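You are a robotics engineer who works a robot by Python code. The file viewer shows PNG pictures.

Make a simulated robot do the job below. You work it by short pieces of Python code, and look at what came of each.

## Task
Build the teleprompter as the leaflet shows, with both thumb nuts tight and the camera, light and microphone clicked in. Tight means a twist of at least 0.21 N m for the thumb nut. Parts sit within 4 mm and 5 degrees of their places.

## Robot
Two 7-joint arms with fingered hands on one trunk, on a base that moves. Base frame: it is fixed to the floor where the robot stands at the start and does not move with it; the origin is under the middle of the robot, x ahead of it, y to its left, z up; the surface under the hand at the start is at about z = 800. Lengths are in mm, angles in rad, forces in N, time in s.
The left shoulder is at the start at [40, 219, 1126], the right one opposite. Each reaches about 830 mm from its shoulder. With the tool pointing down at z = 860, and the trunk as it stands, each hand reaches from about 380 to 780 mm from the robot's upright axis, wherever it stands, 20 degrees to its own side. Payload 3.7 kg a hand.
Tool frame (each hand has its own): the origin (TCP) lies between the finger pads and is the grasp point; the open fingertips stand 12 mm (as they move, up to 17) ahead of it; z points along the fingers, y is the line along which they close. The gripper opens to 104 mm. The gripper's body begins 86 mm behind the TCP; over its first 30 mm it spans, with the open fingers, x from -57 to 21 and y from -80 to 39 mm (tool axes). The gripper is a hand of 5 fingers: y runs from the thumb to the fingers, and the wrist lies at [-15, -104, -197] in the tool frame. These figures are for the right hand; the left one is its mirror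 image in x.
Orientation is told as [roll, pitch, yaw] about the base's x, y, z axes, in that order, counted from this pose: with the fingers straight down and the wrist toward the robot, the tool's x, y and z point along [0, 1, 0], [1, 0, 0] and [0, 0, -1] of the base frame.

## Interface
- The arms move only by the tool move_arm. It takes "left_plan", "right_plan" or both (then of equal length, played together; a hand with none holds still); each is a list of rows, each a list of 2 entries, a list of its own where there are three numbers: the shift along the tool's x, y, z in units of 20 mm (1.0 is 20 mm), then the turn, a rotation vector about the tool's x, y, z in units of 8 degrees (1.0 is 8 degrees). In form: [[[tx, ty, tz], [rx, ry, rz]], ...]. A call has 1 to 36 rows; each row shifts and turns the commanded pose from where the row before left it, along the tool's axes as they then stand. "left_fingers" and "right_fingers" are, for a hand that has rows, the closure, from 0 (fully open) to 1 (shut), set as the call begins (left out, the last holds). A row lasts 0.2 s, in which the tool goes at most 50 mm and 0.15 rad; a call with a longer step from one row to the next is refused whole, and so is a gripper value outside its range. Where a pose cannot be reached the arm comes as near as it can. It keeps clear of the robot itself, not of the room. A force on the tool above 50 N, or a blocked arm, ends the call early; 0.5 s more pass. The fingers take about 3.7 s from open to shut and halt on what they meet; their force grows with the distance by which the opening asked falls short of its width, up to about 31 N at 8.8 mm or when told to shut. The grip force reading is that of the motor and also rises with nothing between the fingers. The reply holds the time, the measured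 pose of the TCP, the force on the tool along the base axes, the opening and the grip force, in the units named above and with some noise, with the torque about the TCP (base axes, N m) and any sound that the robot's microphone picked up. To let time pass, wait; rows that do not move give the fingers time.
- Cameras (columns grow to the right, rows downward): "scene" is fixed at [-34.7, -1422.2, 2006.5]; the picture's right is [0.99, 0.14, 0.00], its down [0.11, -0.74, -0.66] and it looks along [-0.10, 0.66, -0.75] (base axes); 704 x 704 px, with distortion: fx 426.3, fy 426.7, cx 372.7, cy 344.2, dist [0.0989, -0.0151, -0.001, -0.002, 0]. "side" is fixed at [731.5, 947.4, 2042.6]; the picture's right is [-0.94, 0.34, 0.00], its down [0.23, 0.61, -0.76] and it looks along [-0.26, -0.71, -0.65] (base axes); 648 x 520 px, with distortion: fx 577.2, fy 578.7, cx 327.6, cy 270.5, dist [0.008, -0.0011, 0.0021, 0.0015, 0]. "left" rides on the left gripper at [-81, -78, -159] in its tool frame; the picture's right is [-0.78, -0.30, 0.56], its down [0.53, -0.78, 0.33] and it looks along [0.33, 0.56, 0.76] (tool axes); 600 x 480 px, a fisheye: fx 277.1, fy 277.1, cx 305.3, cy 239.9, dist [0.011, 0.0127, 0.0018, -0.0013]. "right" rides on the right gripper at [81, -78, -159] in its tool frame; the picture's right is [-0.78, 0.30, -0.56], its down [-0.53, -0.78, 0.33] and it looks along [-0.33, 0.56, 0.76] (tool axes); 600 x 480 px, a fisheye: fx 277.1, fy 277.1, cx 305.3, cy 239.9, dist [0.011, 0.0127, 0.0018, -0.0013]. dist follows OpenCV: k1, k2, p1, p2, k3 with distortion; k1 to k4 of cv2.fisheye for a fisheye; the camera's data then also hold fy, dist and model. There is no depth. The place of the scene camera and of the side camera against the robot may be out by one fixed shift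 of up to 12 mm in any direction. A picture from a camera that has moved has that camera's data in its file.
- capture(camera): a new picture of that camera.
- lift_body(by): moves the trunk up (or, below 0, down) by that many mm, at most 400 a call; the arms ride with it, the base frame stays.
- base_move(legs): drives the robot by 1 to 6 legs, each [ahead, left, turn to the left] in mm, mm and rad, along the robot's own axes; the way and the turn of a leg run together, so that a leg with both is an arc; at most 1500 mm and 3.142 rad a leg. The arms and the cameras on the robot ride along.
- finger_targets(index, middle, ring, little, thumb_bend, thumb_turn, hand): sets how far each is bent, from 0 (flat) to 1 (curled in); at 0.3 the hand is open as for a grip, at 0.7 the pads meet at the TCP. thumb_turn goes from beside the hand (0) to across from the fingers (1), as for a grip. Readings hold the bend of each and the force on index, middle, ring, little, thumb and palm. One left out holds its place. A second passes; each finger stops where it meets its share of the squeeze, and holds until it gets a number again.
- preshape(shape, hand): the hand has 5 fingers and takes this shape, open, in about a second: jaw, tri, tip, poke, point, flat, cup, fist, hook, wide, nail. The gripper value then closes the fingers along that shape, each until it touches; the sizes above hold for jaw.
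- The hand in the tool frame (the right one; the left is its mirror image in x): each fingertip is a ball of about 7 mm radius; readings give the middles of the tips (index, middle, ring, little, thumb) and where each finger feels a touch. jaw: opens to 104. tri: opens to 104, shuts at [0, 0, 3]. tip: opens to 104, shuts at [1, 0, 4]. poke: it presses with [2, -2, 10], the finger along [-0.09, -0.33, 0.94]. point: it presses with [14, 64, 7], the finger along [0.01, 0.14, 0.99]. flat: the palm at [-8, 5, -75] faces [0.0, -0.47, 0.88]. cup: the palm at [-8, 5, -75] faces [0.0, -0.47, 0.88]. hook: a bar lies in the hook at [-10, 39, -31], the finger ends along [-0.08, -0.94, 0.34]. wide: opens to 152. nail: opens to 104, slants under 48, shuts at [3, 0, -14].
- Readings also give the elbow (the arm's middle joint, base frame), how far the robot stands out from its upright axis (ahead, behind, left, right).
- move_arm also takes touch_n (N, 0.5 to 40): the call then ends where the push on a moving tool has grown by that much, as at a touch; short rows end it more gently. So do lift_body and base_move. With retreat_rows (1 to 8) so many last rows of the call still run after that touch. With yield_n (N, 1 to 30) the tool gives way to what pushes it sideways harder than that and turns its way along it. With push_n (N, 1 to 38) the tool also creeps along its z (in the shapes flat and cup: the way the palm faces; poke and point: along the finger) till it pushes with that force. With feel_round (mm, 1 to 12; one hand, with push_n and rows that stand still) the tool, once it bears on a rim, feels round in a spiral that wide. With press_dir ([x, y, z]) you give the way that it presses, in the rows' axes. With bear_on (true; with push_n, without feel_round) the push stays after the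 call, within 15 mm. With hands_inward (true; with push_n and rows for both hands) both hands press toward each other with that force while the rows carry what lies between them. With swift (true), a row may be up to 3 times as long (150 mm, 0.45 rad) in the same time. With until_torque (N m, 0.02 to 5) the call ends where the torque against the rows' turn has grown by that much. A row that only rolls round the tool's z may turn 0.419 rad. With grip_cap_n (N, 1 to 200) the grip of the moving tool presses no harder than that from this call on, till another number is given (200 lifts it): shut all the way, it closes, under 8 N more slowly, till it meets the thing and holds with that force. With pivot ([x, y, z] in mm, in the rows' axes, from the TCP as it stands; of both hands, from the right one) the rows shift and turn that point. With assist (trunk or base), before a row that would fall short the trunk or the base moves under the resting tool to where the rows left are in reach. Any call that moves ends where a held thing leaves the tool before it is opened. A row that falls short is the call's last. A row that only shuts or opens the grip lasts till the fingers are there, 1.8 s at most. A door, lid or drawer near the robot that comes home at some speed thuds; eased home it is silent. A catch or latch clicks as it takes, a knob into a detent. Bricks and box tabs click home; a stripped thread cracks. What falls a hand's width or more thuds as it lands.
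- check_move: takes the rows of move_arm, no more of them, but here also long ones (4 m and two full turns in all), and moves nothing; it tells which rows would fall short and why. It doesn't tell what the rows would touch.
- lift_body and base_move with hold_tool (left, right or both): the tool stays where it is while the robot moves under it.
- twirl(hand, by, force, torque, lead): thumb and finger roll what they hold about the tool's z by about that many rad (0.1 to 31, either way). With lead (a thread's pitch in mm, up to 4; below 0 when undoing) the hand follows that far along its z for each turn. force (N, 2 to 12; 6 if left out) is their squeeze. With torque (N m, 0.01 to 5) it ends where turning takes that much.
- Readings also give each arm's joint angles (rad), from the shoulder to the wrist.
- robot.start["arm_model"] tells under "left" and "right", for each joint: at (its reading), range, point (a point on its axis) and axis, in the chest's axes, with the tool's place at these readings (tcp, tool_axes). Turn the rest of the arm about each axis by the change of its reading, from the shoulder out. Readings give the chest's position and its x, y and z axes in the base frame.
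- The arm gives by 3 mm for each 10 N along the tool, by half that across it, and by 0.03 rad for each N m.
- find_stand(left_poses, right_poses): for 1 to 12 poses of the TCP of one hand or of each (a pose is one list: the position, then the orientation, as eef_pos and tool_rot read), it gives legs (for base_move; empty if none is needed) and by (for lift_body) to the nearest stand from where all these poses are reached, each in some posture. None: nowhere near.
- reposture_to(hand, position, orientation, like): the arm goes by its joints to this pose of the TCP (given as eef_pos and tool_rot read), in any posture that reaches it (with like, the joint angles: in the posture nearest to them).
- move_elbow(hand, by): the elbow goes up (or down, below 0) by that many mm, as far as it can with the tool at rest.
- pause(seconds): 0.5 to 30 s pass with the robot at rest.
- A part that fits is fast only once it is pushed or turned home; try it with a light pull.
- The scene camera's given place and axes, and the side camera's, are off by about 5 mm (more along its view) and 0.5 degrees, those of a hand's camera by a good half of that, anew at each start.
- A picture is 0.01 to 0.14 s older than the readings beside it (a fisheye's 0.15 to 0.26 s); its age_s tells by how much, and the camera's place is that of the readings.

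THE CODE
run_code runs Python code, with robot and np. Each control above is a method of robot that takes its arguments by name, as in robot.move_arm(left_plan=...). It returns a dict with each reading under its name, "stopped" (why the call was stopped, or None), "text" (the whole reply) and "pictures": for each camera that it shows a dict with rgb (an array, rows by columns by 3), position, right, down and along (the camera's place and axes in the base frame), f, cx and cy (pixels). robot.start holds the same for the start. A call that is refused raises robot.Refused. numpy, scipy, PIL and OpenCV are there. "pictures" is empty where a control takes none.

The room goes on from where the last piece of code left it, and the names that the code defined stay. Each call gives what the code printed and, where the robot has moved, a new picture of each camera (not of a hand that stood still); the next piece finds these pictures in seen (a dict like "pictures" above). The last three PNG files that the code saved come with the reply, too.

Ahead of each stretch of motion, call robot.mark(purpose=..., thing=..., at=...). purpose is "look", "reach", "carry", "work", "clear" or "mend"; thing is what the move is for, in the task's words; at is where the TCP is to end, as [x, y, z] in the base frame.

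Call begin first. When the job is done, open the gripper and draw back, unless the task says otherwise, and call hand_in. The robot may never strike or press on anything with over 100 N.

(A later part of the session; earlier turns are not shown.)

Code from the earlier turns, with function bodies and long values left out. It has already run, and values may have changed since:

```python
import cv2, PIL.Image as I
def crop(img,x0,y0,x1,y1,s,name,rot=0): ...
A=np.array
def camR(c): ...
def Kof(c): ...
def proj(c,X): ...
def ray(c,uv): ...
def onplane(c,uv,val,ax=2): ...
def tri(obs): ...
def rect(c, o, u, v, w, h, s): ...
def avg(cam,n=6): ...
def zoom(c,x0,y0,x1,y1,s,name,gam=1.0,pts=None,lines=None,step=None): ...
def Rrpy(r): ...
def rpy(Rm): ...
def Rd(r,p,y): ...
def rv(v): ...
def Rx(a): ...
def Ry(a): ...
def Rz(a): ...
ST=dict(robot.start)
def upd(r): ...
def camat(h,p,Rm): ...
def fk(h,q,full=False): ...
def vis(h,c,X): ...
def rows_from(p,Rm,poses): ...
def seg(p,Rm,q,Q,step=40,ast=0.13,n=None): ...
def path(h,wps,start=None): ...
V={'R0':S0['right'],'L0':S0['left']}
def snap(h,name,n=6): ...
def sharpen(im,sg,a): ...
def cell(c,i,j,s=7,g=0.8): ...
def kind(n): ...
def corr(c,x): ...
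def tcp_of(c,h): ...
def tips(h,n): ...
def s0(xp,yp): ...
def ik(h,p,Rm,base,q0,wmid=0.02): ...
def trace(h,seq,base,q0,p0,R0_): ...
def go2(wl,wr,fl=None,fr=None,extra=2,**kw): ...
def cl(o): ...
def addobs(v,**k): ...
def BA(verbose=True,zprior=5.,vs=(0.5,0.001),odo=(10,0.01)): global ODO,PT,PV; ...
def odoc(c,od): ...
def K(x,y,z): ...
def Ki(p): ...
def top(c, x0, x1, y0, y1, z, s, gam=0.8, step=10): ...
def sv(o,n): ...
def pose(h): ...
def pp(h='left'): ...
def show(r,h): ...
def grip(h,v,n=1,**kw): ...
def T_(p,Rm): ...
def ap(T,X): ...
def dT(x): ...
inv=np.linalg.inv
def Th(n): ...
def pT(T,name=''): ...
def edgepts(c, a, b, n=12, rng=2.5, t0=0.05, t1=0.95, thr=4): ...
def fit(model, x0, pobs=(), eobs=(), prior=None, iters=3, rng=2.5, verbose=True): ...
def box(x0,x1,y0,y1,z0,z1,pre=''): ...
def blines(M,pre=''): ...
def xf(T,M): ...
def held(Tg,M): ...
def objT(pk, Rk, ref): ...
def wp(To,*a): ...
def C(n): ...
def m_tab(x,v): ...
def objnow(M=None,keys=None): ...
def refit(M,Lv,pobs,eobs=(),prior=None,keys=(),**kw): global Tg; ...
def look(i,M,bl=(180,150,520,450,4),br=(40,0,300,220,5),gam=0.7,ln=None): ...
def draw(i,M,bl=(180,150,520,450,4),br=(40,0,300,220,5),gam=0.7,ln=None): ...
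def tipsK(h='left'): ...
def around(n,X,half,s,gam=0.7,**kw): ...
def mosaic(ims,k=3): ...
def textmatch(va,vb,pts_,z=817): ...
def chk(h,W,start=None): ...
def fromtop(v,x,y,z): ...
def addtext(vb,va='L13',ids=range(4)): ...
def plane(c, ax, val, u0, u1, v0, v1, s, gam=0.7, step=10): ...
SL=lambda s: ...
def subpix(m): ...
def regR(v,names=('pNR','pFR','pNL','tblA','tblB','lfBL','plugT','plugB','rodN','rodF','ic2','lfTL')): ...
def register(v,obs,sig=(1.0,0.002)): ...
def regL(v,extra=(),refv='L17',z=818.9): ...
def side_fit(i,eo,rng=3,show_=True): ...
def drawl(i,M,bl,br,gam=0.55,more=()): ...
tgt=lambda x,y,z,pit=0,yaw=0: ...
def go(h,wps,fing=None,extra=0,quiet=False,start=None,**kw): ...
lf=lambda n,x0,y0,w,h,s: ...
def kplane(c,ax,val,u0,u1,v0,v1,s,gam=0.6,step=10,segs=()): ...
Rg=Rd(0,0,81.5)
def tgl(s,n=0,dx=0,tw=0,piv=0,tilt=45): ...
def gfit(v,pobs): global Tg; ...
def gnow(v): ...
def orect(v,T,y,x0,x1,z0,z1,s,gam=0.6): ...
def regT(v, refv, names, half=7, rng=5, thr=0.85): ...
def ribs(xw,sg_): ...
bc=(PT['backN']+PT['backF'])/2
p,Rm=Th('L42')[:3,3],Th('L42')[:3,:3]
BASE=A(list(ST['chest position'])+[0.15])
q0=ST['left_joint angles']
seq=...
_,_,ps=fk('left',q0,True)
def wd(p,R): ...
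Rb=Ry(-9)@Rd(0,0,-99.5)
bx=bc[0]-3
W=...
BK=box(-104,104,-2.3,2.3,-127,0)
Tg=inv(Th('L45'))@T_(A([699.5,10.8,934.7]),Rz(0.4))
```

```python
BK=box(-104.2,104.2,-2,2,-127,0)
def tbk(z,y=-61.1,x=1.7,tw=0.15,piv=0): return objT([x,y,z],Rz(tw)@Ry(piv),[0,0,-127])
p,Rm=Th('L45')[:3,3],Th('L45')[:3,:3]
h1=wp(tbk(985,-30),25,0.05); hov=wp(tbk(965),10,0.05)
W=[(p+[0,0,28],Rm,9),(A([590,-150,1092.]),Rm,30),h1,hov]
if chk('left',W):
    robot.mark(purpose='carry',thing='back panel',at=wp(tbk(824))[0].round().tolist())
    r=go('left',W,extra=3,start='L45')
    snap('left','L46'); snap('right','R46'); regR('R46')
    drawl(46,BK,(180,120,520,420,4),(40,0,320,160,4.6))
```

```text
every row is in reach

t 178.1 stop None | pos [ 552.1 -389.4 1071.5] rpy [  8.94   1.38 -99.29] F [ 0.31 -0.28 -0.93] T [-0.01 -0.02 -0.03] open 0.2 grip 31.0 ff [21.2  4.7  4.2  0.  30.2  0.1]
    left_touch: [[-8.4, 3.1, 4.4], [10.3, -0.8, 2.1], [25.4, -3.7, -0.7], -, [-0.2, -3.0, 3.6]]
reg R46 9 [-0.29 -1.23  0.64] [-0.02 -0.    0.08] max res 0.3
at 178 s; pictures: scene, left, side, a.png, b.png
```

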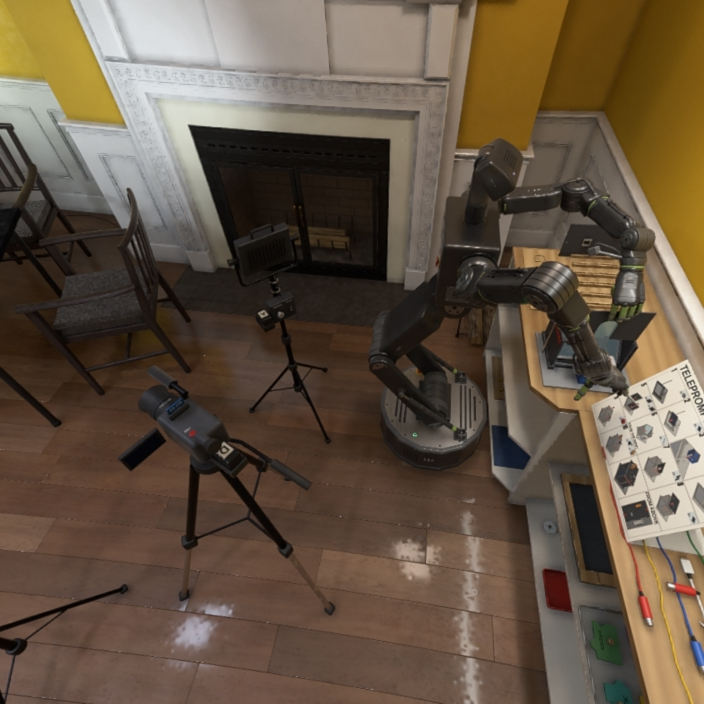

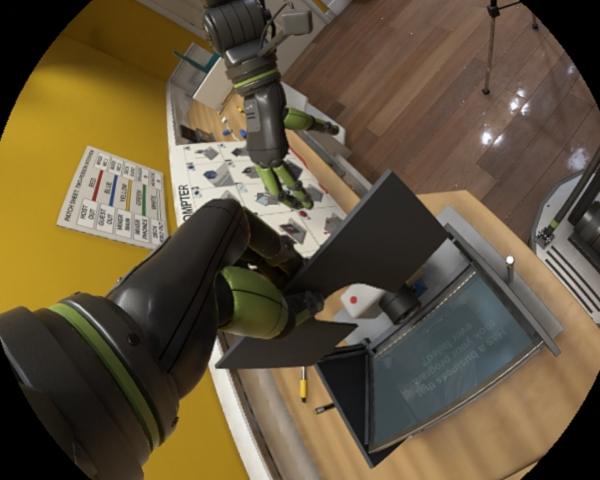

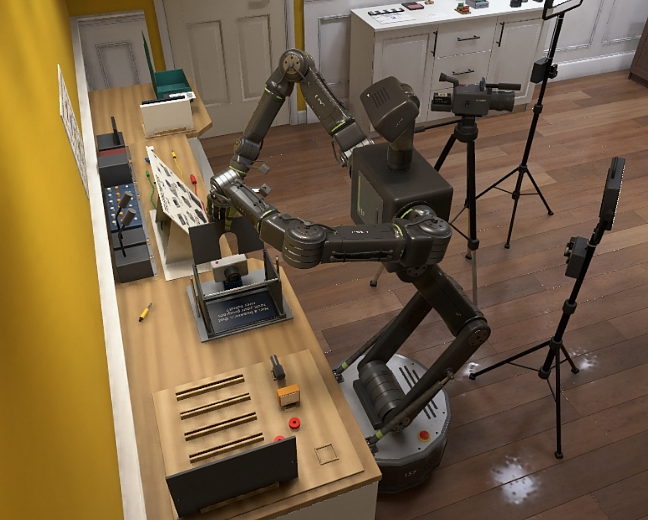

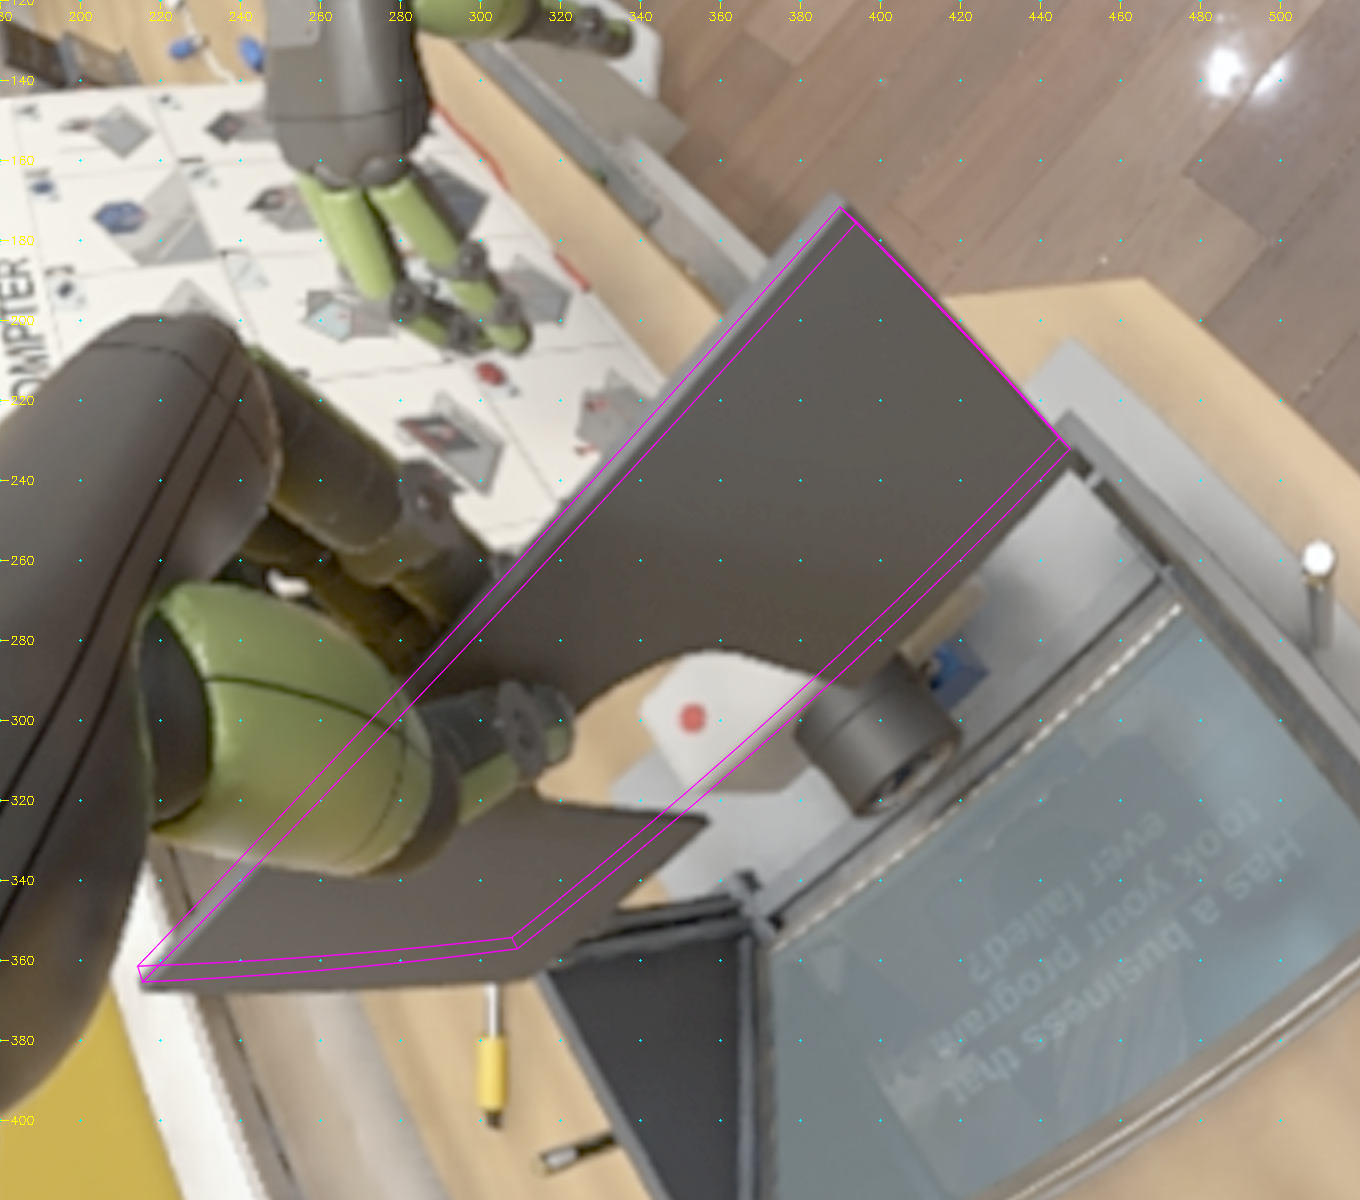

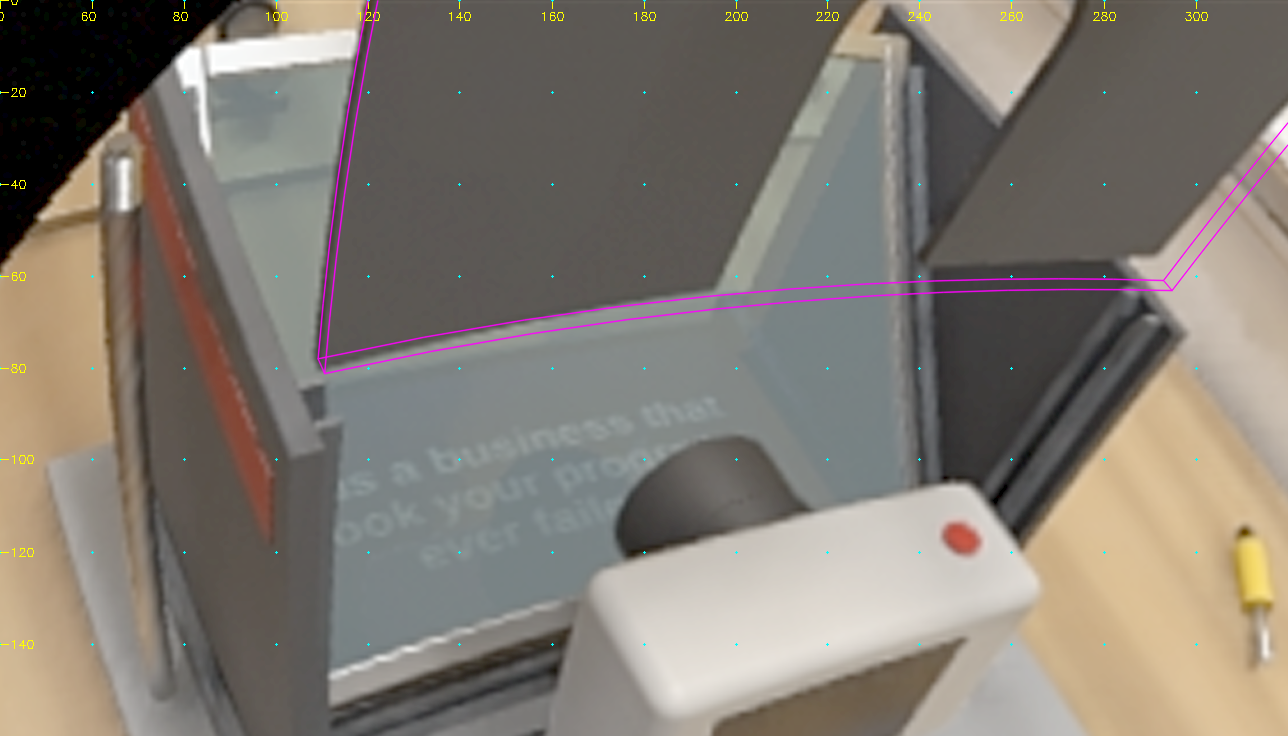

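```python
register('L46',[('rodN',(509.6,259.3)),('rodF',(314.8,411.5)),('plugB',(303.7,402)),('dot',(353.3,299.3)),('pNR',(447.8,204.5)),('tblA',(465.8,189.7))],sig=(1.5,0.002))
def mbk(w,h,nw):
    M=box(-w/2,w/2,-2,2,-h,0); M.update(box(-nw,nw,-2,2,-h,-60,'n')); return M
po=[('L46','-++',(392.7,171.5)),('L46','--+',(388,168)),('L46','-+-',(448.8,234.3)),('L46','+++',(215,367.7)),('L46','++-',(312.5,364.5)),('L46','n++-',(357.5,325.3)),('R46','---',(110.2,80.3)),('R46','+--',(291.5,54.7)),('R46','n---',(195.5,62.8)),('R46','n+--',(242.3,58))]
To=Th('L46')@Tg
x=fit(lambda x,v: xf(To@dT(x[:6]),mbk(*x[6:])),[0]*6+[208.4,127,26],pobs=po,prior=[5,5,5,.2,.2,.2,3,3,3]); print(x)
BK=mbk(*x[6:]); BH=x[7]
refit(BK,'L46',po,prior=[5,5,5,.2,.2,.2],keys=['---','-+-','+--','++-'])
def tbk(z,y=-61.1,x=1.7,tw=0.15,piv=0): return objT([x,y,z],Rz(tw)@Ry(piv),[0,0,-BH])
sv(mosaic([kplane(C(n),2,954.2,x,x+40,-80,-40,14,0.5) for n in ('L46',) for x in (-125,85)],2),'b.png')
```

```text
reg L46 6 [-0.26 -0.03 -0.38] [-0.08 -0.02  0.04] max res 0.6
pt res [0.5, 0.3, 0.4, 0.6, 1.2, 0.5, 0.7, 1.0, 0.4, 1.1]
sd [0.303, 0.361, 0.494, 0.004, 0.002, 0.002, 0.535, 0.486, 0.267]
[ -2.17  -0.1    0.39   0.05  -0.02   0.04 207.09 126.28  26.83]
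pt res [0.5, 0.3, 0.4, 0.6, 1.2, 0.5, 0.7, 1.0, 0.4, 1.1]
sd [0.156, 0.252, 0.206, 0.003, 0.001, 0.002]
in hand [  3.9   -0.93 -20.54] xyz deg [-176.77   -7.75  -12.15]
kit [  -1.4   -63.34 1091.96] xyz deg [ 2.58 -1.26  2.19]
{'---': [-102.2, -63.5, 963.5], '-+-': [-102.4, -59.5, 963.7], '+--': [104.7, -55.6, 968.0], '++-': [104.5, -51.6, 968.2]}
at 178 s; pictures: b.png
```

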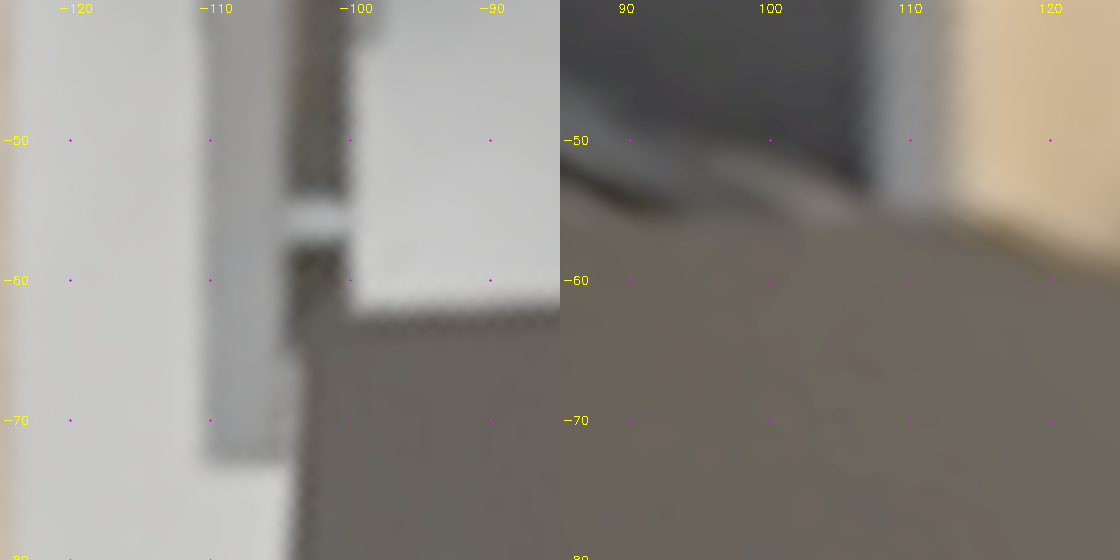

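```python
r=go('left',[wp(tbk(960,x=1.4,piv=-1.5),4,0.015)],extra=3,start='L46',touch_n=3)
snap('left','L47'); snap('right','R47'); regR('R47')
LM2=['rodN','rodF','plugB','dot','pNR','tblA','ic2']
regT('L47','L46',LM2)
def track(obs,old,new,half=6,rng=8):
    out=[]
    for v,n,u in obs:
        if v not in old: continue
        w=new[old.index(v)]; a=cv2.cvtColor(V[v]['rgb'],cv2.COLOR_RGB2GRAY).astype(np.float32); b=cv2.cvtColor(V[w]['rgb'],cv2.COLOR_RGB2GRAY).astype(np.float32)
    return out
M=xf(Th('L47')@Tg,BK)
its=[('L47','-++'),('L47','-+-'),('L47','+++'),('L47','++-'),('L47','n++-'),('R47','---'),('R47','+--'),('R47','n---'),('R47','n+--')]
sv(mosaic([around(v,M[k],14,14,0.5,pts=A([M[k]]),step=5) for v,k in its],3),'a.png'); print([(v,k,proj(C(v),M[k])[0].round(1).tolist()) for v,k in its])
```

```text
t 179.7 stop None | pos [ 552.2 -387.6 1065.2] rpy [   9.57   -0.92 -101.41] F [-0.01  0.24 -0.69] T [ 0.02 -0.01 -0.02] open 0.2 grip 31.4 ff [20.4  4.5  4.3  0.  29.1  0. ]
    left_touch: [[-7.2, 1.9, 4.7], [9.2, -0.4, 2.8], [25.9, -4.7, 0.1], -, [0.1, -3.7, 3.1]]
reg R47 9 [-1.11 -0.26  0.01] [-0.04  0.08  0.03] max res 0.3
reg L47 6 [ 0.13 -0.72  1.25] [-0.12 -0.09  0.04] max res 0.5
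[('L47', '-++', [395.3, 172.3]), ('L47', '-+-', [450.2, 235.2]), ('L47', '+++', [217.9, 368.5]), ('L47', '++-', [313.1, 364.7]), ('L47', 'n++-', [358.9, 325.7]), ('R47', '---', [109.2, 85.7]), ('R47', '+--', [290.5, 63.0]), ('R47', 'n---', [192.8, 69.7]), ('R47', 'n+--', [239.4, 64.9])]
at 180 s; pictures: scene, left, side, a.png
```

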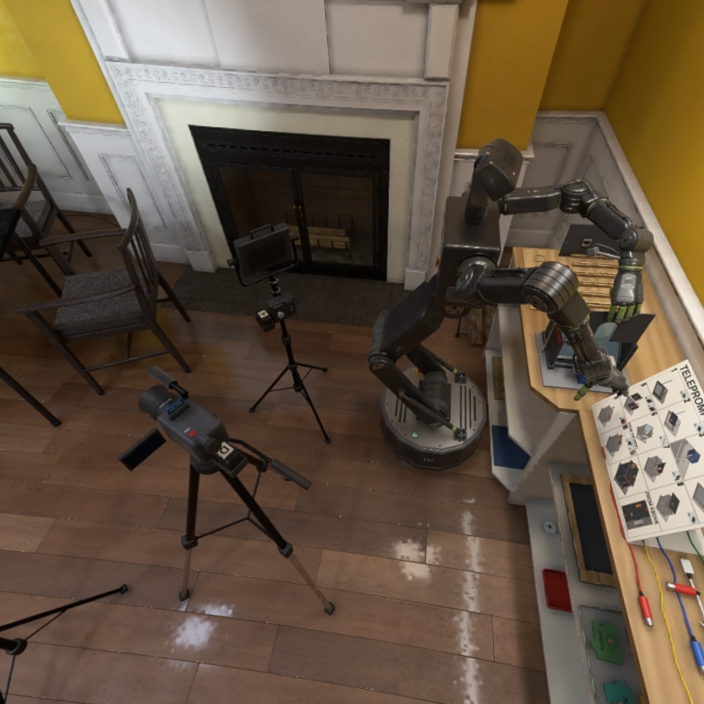

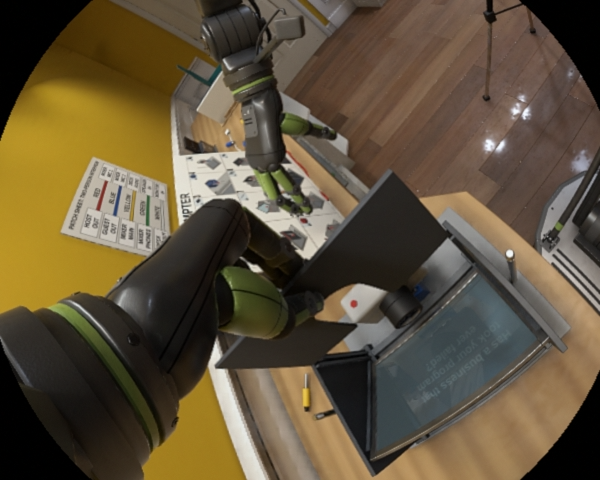

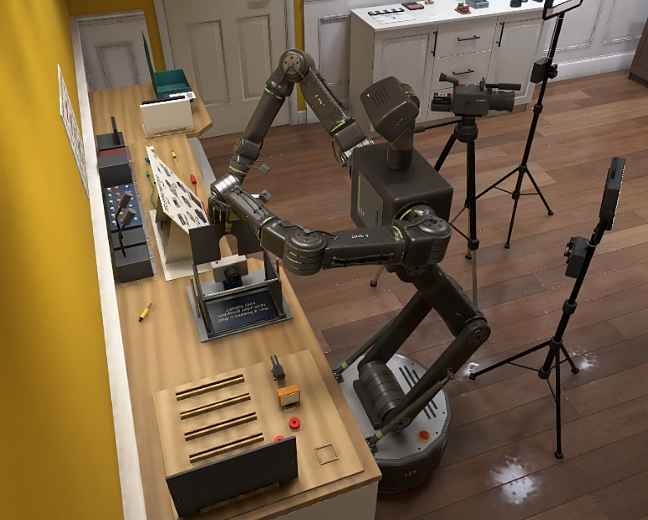

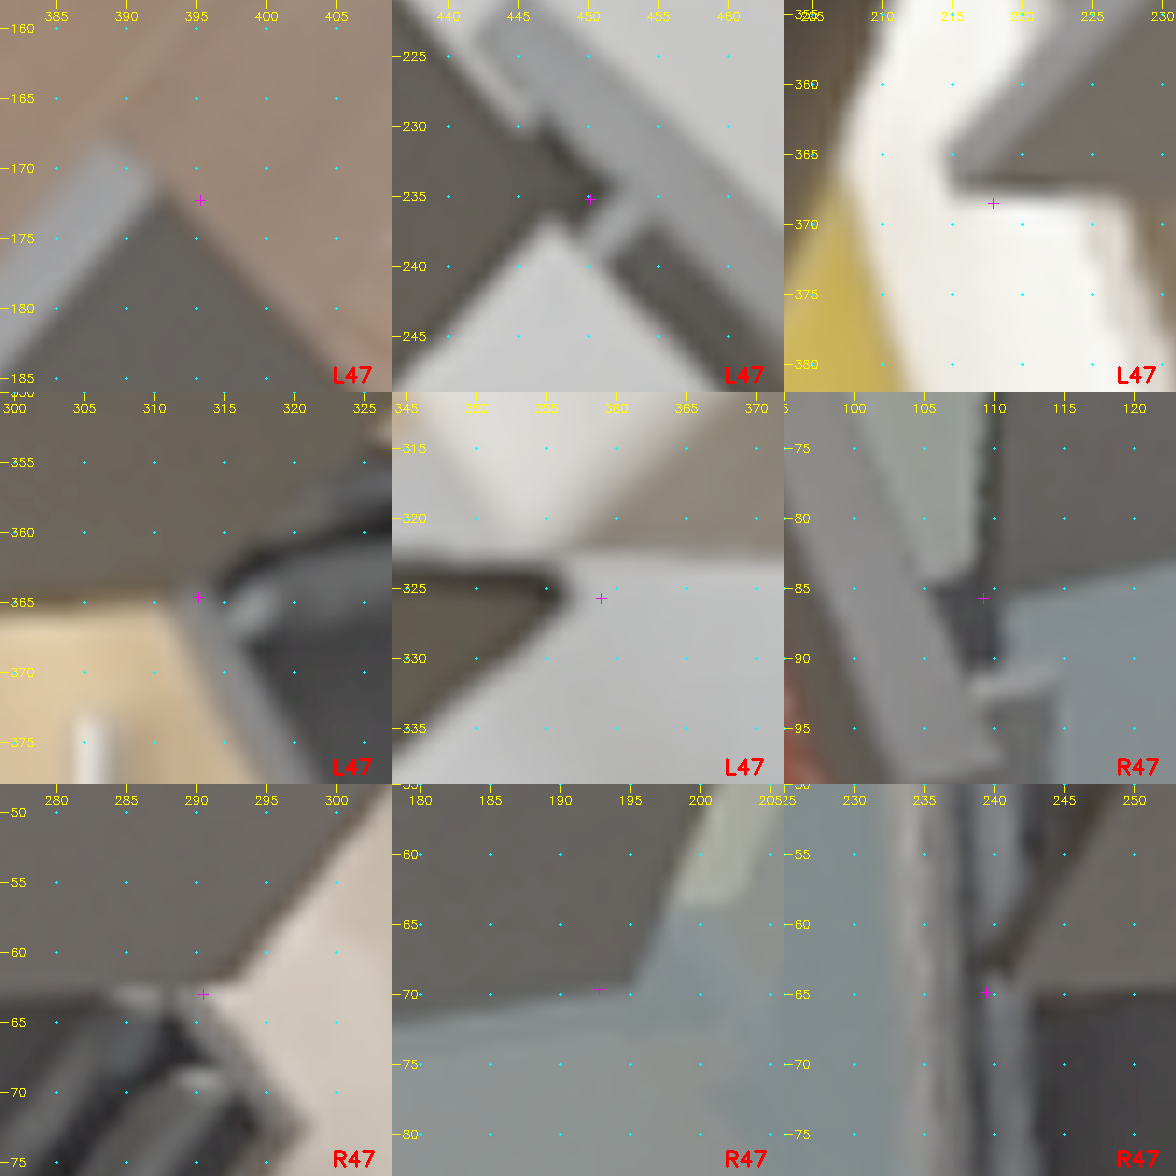

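```python
po=[('L47','-++',(392.5,171.3)),('L47','--+',(388.3,167.7)),('L47','-+-',(449,234.6)),('L47','+++',(214.8,367.9)),('L47','++-',(311.5,364.8)),('L47','n++-',(357.7,325)),('R47','---',(110.2,86)),('R47','+--',(292.9,62.3)),('R47','n---',(195.1,69.2)),('R47','n+--',(241.8,64.9))]
refit(BK,'L47',po,prior=[5,5,5,.2,.2,.2],keys=['---','-+-','+--','++-'])
r=go('left',[wp(tbk(957.5,x=1.4,piv=-1.3),3,0.015),wp(tbk(946,x=1.4,piv=-1.0),3,0.015),wp(tbk(930,x=1.4),4,0.015)],extra=2,start='L47',touch_n=2.5)
snap('left','L48'); snap('right','R48'); regR('R48')
sv(mosaic([around(v,K(x,-61,950),25,12,0.5) for v in ('L48','R48') for x in (-103,106)],2),'a.png')
```

```text
pt res [0.4, 0.1, 0.7, 0.8, 0.5, 0.8, 0.8, 0.6, 0.4, 0.7]
sd [0.157, 0.257, 0.198, 0.003, 0.002, 0.002]
in hand [  4.77   0.18 -21.84] xyz deg [-176.78   -7.52  -12.2 ]
kit [  -1.38  -61.07 1086.16] xyz deg [ 0.19 -1.5   0.18]
{'---': [-101.6, -63.0, 957.2], '-+-': [-101.6, -59.0, 957.2], '+--': [105.4, -62.3, 962.6], '++-': [105.4, -58.3, 962.7]}
t 181.7 stop stopped in row 8 (left hand): the force on the tool changed by as much as was asked; the commanded pose now lies on the row's line, as far along as the tool got | pos [ 554.3 -387.6 1050.5] rpy [   9.4    -1.55 -101.41] F [-0.7 -0.7  0.4] T [ 0.02 -0.13  0.01] open 0.2 grip 30.9 ff [20.7  4.3  4.7  0.1 29.9  0.1]
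    left_touch: [[-7.5, 2.7, 4.9], [9.6, -1.9, 2.8], [25.9, -3.6, 0.6], -, [0.1, -2.4, 3.5]]
    stopped in row 8 (left hand): the force on the tool changed by as much as was asked; the commanded pose now lies on the row's line, as far along as the tool got
reg R48 9 [-1.29 -0.05  0.18] [-0.06  0.09  0.01] max res 0.3
at 182 s; pictures: scene, left, side, a.png
```

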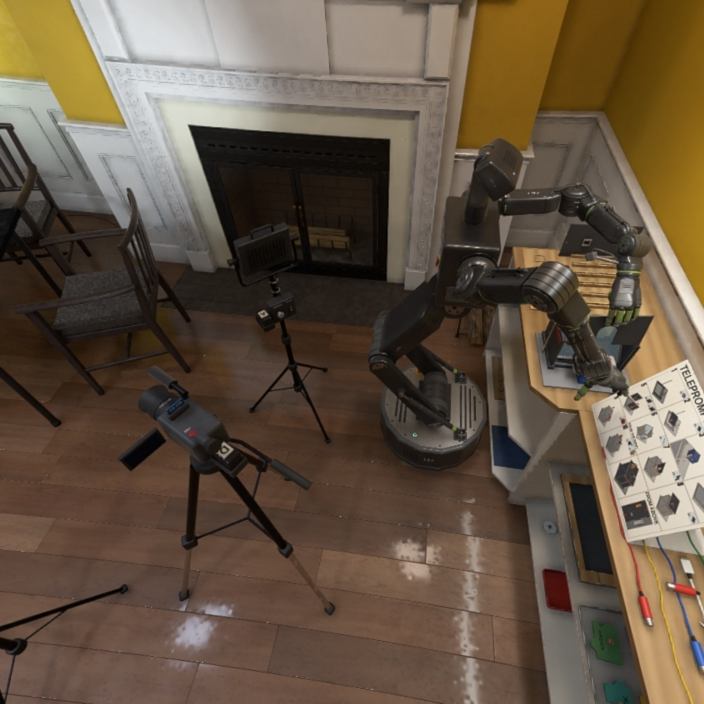

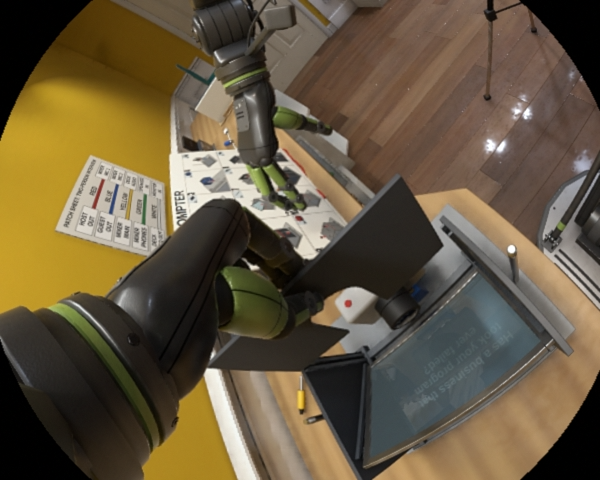

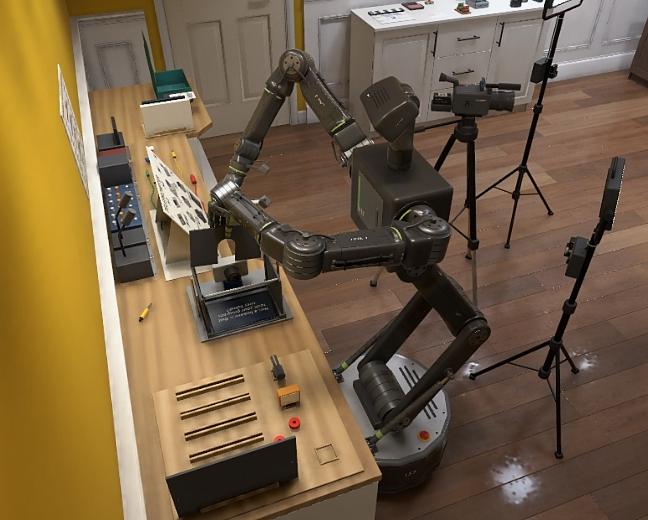

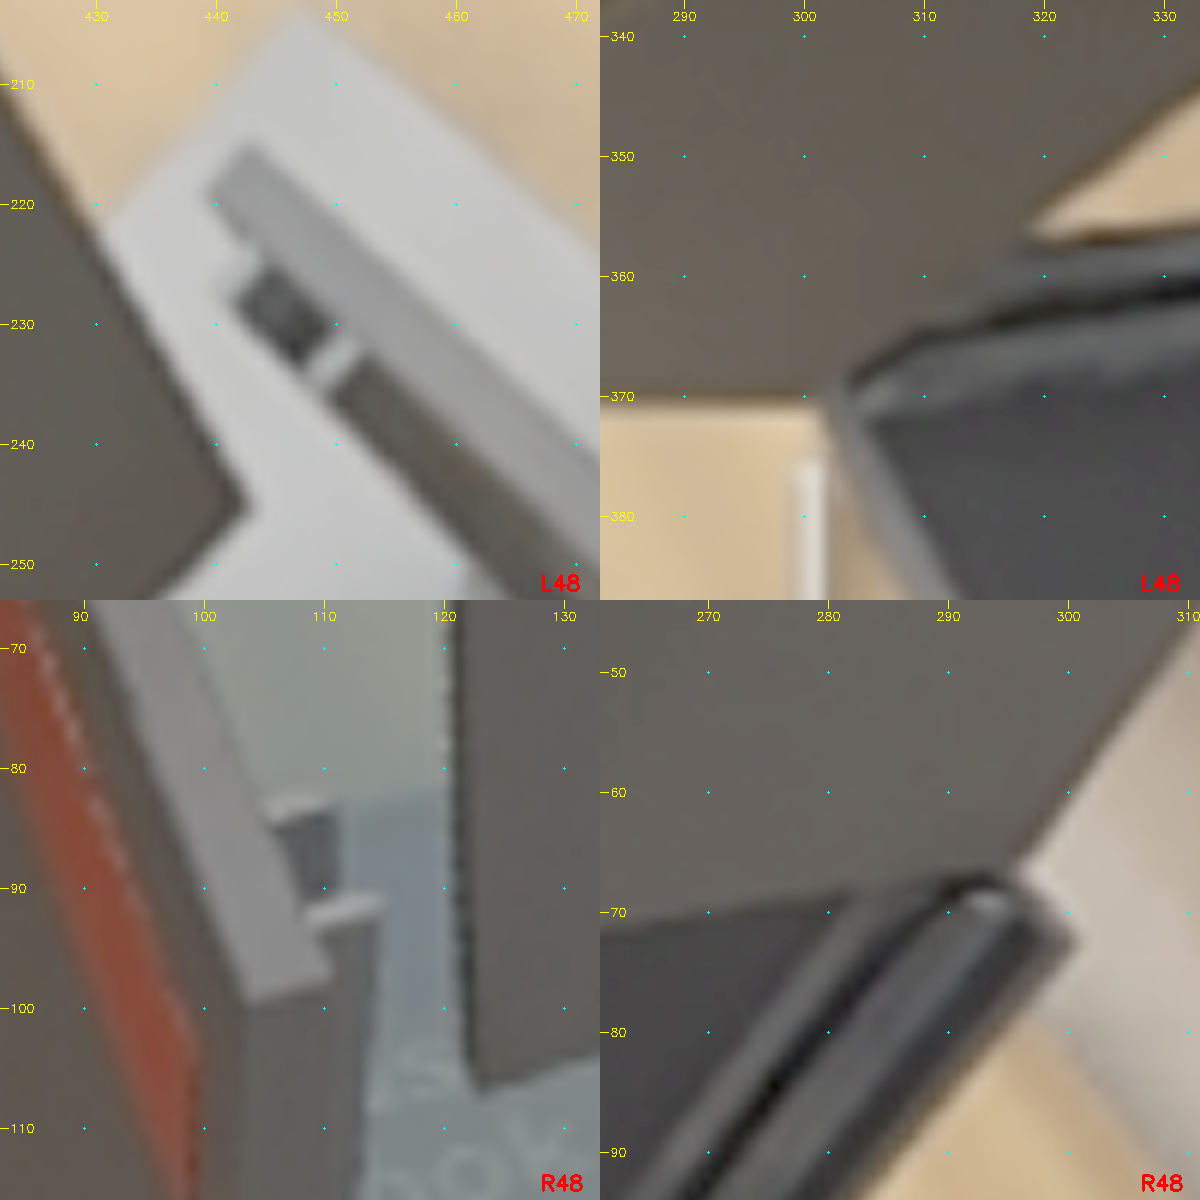

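```python
regT('L48','L46',LM2)
po=[('L48','-+-',(443.2,245.3)),('L48','++-',(302,370.6)),('R48','---',(122.7,107)),('R48','+--',(295.5,65.7)),('L48','-++',(401.5,177))]
refit(BK,'L48',po,prior=[5,5,5,.2,.2,.2],keys=['---','-+-','+--','++-'])
M=xf(Th('L48')@Tg,BK)
its=[('L48','-++'),('L48','+++'),('L48','n++-'),('R48','n---'),('R48','n+--'),('R48','+--')]
sv(mosaic([around(v,M[k],14,14,0.5,pts=A([M[k]]),step=5) for v,k in its],3),'a.png')
sv(mosaic([kplane(C(n),2,954.2,90,130,-85,100,5,0.5) for n in ('L47','L48','R47','R48')],4),'b.png')
zoom(C('R48'),40,-10,320,210,4.4,'c.png',0.6)
```

```text
reg L48 6 [-0.48 -0.95  0.27] [-0.05 -0.05 -0.02] max res 0.4
pt res [0.3, 0.2, 0.7, 0.6, 0.2]
sd [0.249, 0.543, 0.334, 0.005, 0.002, 0.002]
in hand [  1.44   0.08 -19.91] xyz deg [-176.67   -2.08  -12.62]
kit [  -1.72  -61.34 1069.49] xyz deg [-0.23 -6.77  1.03]
{'---': [-89.6, -65.4, 931.9], '-+-': [-89.7, -61.4, 931.9], '+--': [116.0, -61.7, 956.3], '++-': [115.9, -57.7, 956.3]}
at 182 s; pictures: a.png, b.png, c.png
```

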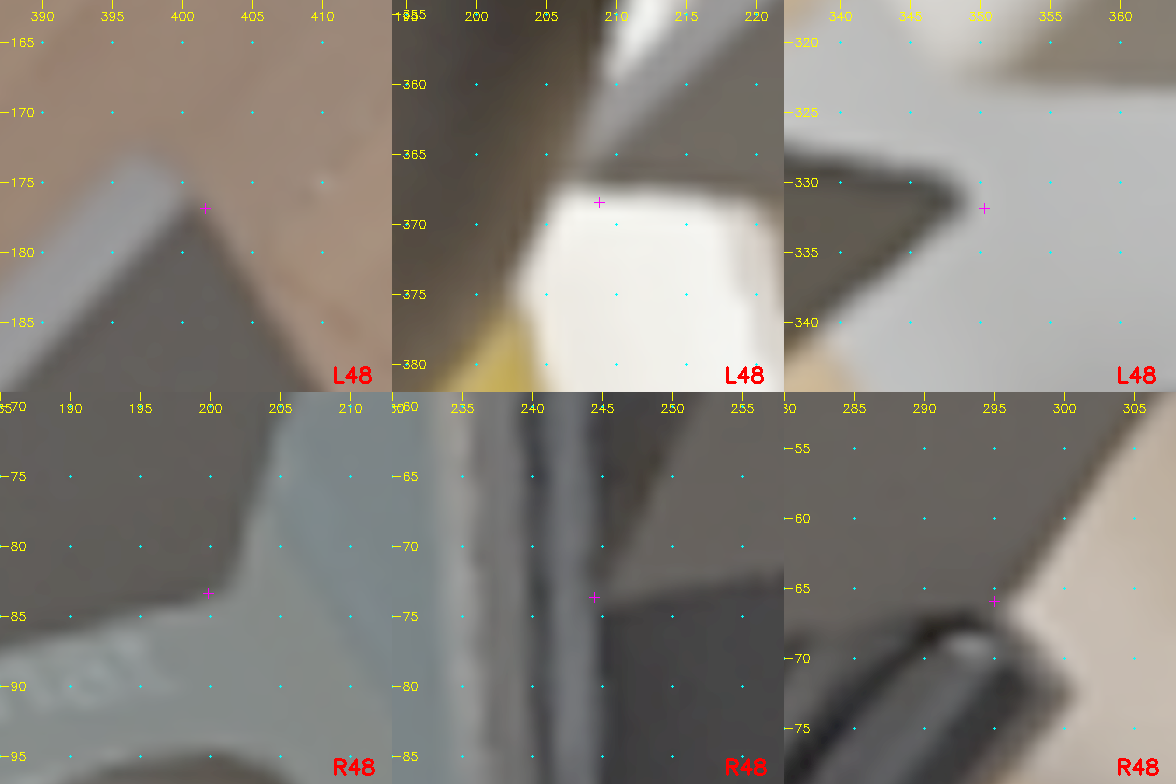

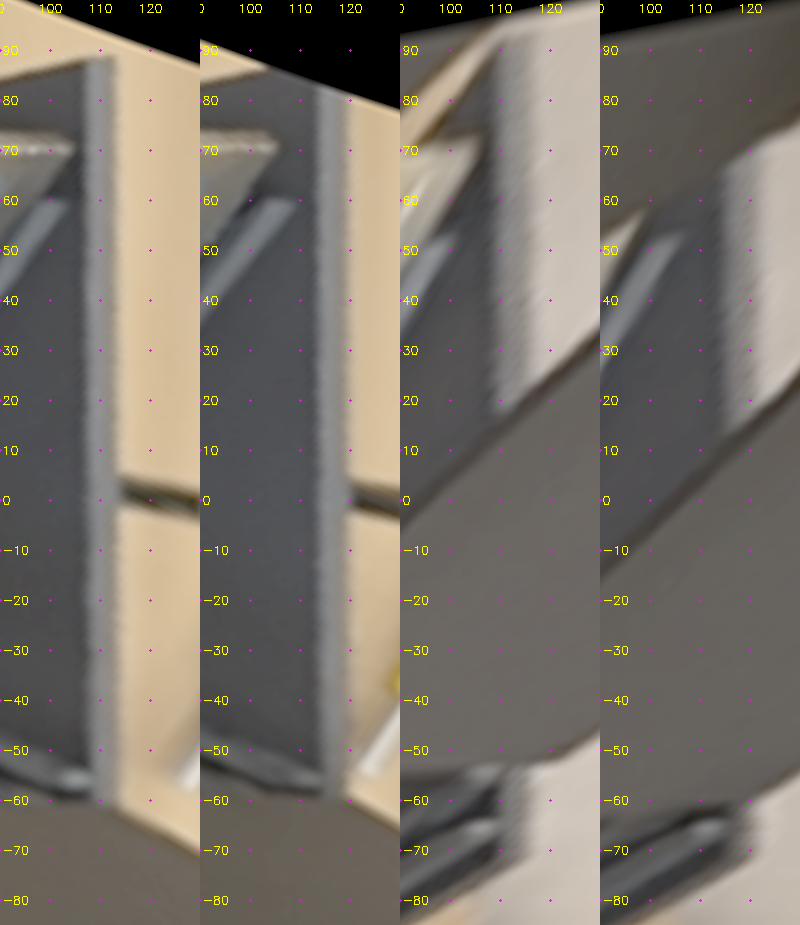

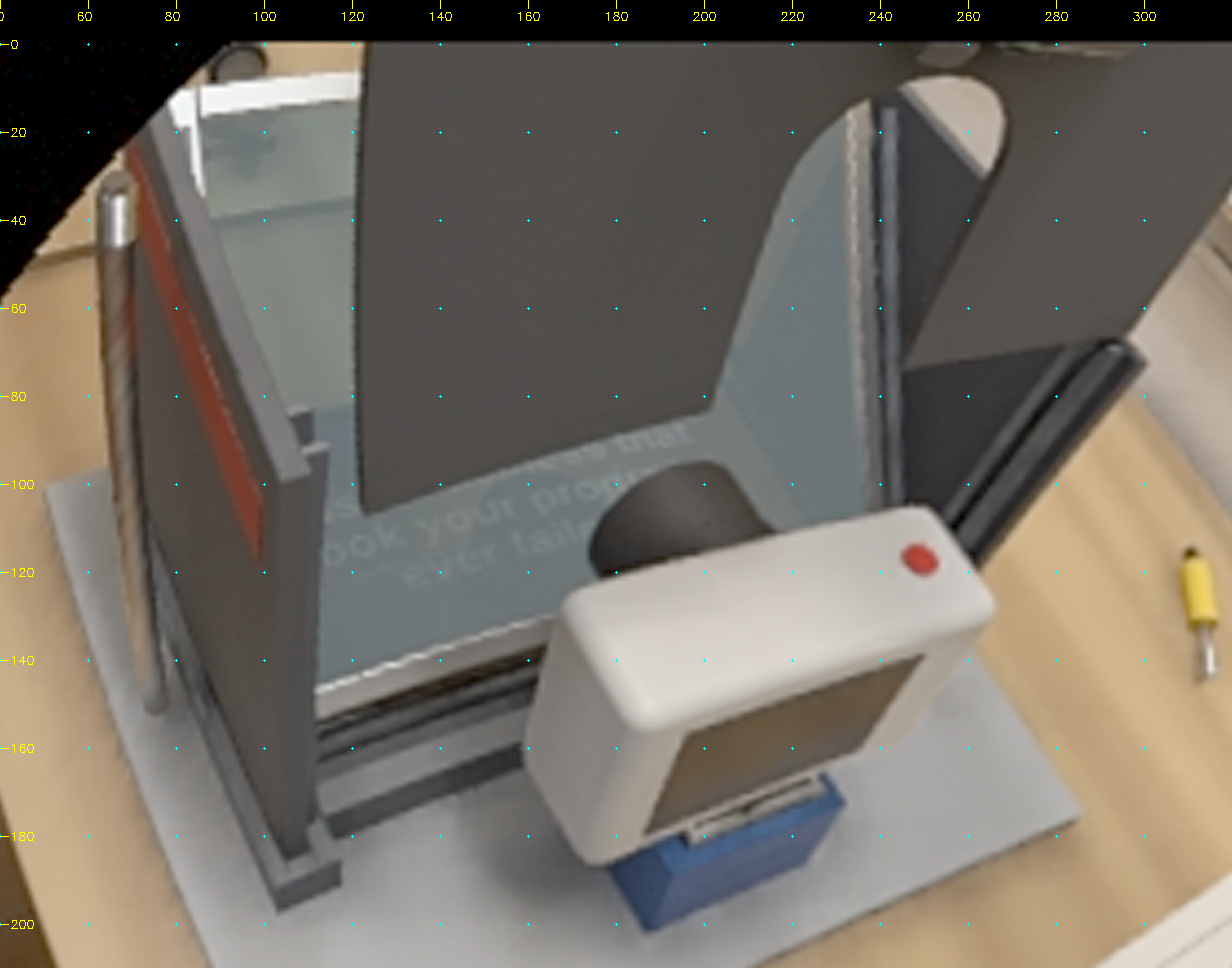

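```python
FC=A([103.55,0,-BH])
def tfc(x,y,z,piv,tw=0.15): return objT([x,y,z],Rz(tw)@Ry(piv),FC)
robot.mark(purpose='mend',thing='back panel',at=wp(tfc(103.8,-60.8,959,-0.3))[0].round().tolist())
r=go('left',[wp(tfc(108.5,-59.8,955.3,-6.5,0.9),2.5,0.015),wp(tfc(108,-60.5,957.5,-1,0.2),5,0.025),wp(tfc(103.8,-60.8,959.5,-0.3),3,0.015)],extra=3,start='L48',touch_n=4)
snap('left','L49'); snap('right','R49'); regR('R49'); regT('L49','L46',LM2)
M=xf(Th('L49')@Tg,BK)
its=[('L49','-++'),('L49','-+-'),('L49','+++'),('L49','++-'),('L49','n++-'),('R49','---'),('R49','+--'),('R49','n---'),('R49','n+--')]
sv(mosaic([around(v,M[k],14,14,0.5,pts=A([M[k]]),step=5) for v,k in its],3),'a.png')
sv(mosaic([kplane(C(n),2,954.2,x,x+40,-85,100,5,0.5) for x in (-125,90) for n in ('L49','R49')],4),'b.png')
```

```text
t 184.3 stop None | pos [ 552.  -387.9 1063. ] rpy [   2.58   -2.69 -101.7 ] F [-0.45 -0.18 -1.1 ] T [ 0.03 -0.03 -0.01] open 0.2 grip 30.6 ff [22.2  4.2  4.2  0.  30.3  0.1]
    left_touch: [[-6.7, 1.6, 4.7], [10.0, -0.6, 3.6], [26.6, -4.3, -0.3], -, [0.2, -2.9, 2.9]]
reg R49 9 [-1.21 -0.24  0.08] [-0.05  0.09  0.01] max res 0.2
reg L49 6 [ 0.44  0.42 -1.17] [ 0.04  0.02 -0.04] max res 0.4
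at 184 s; pictures: scene, left, side, a.png, b.png
```

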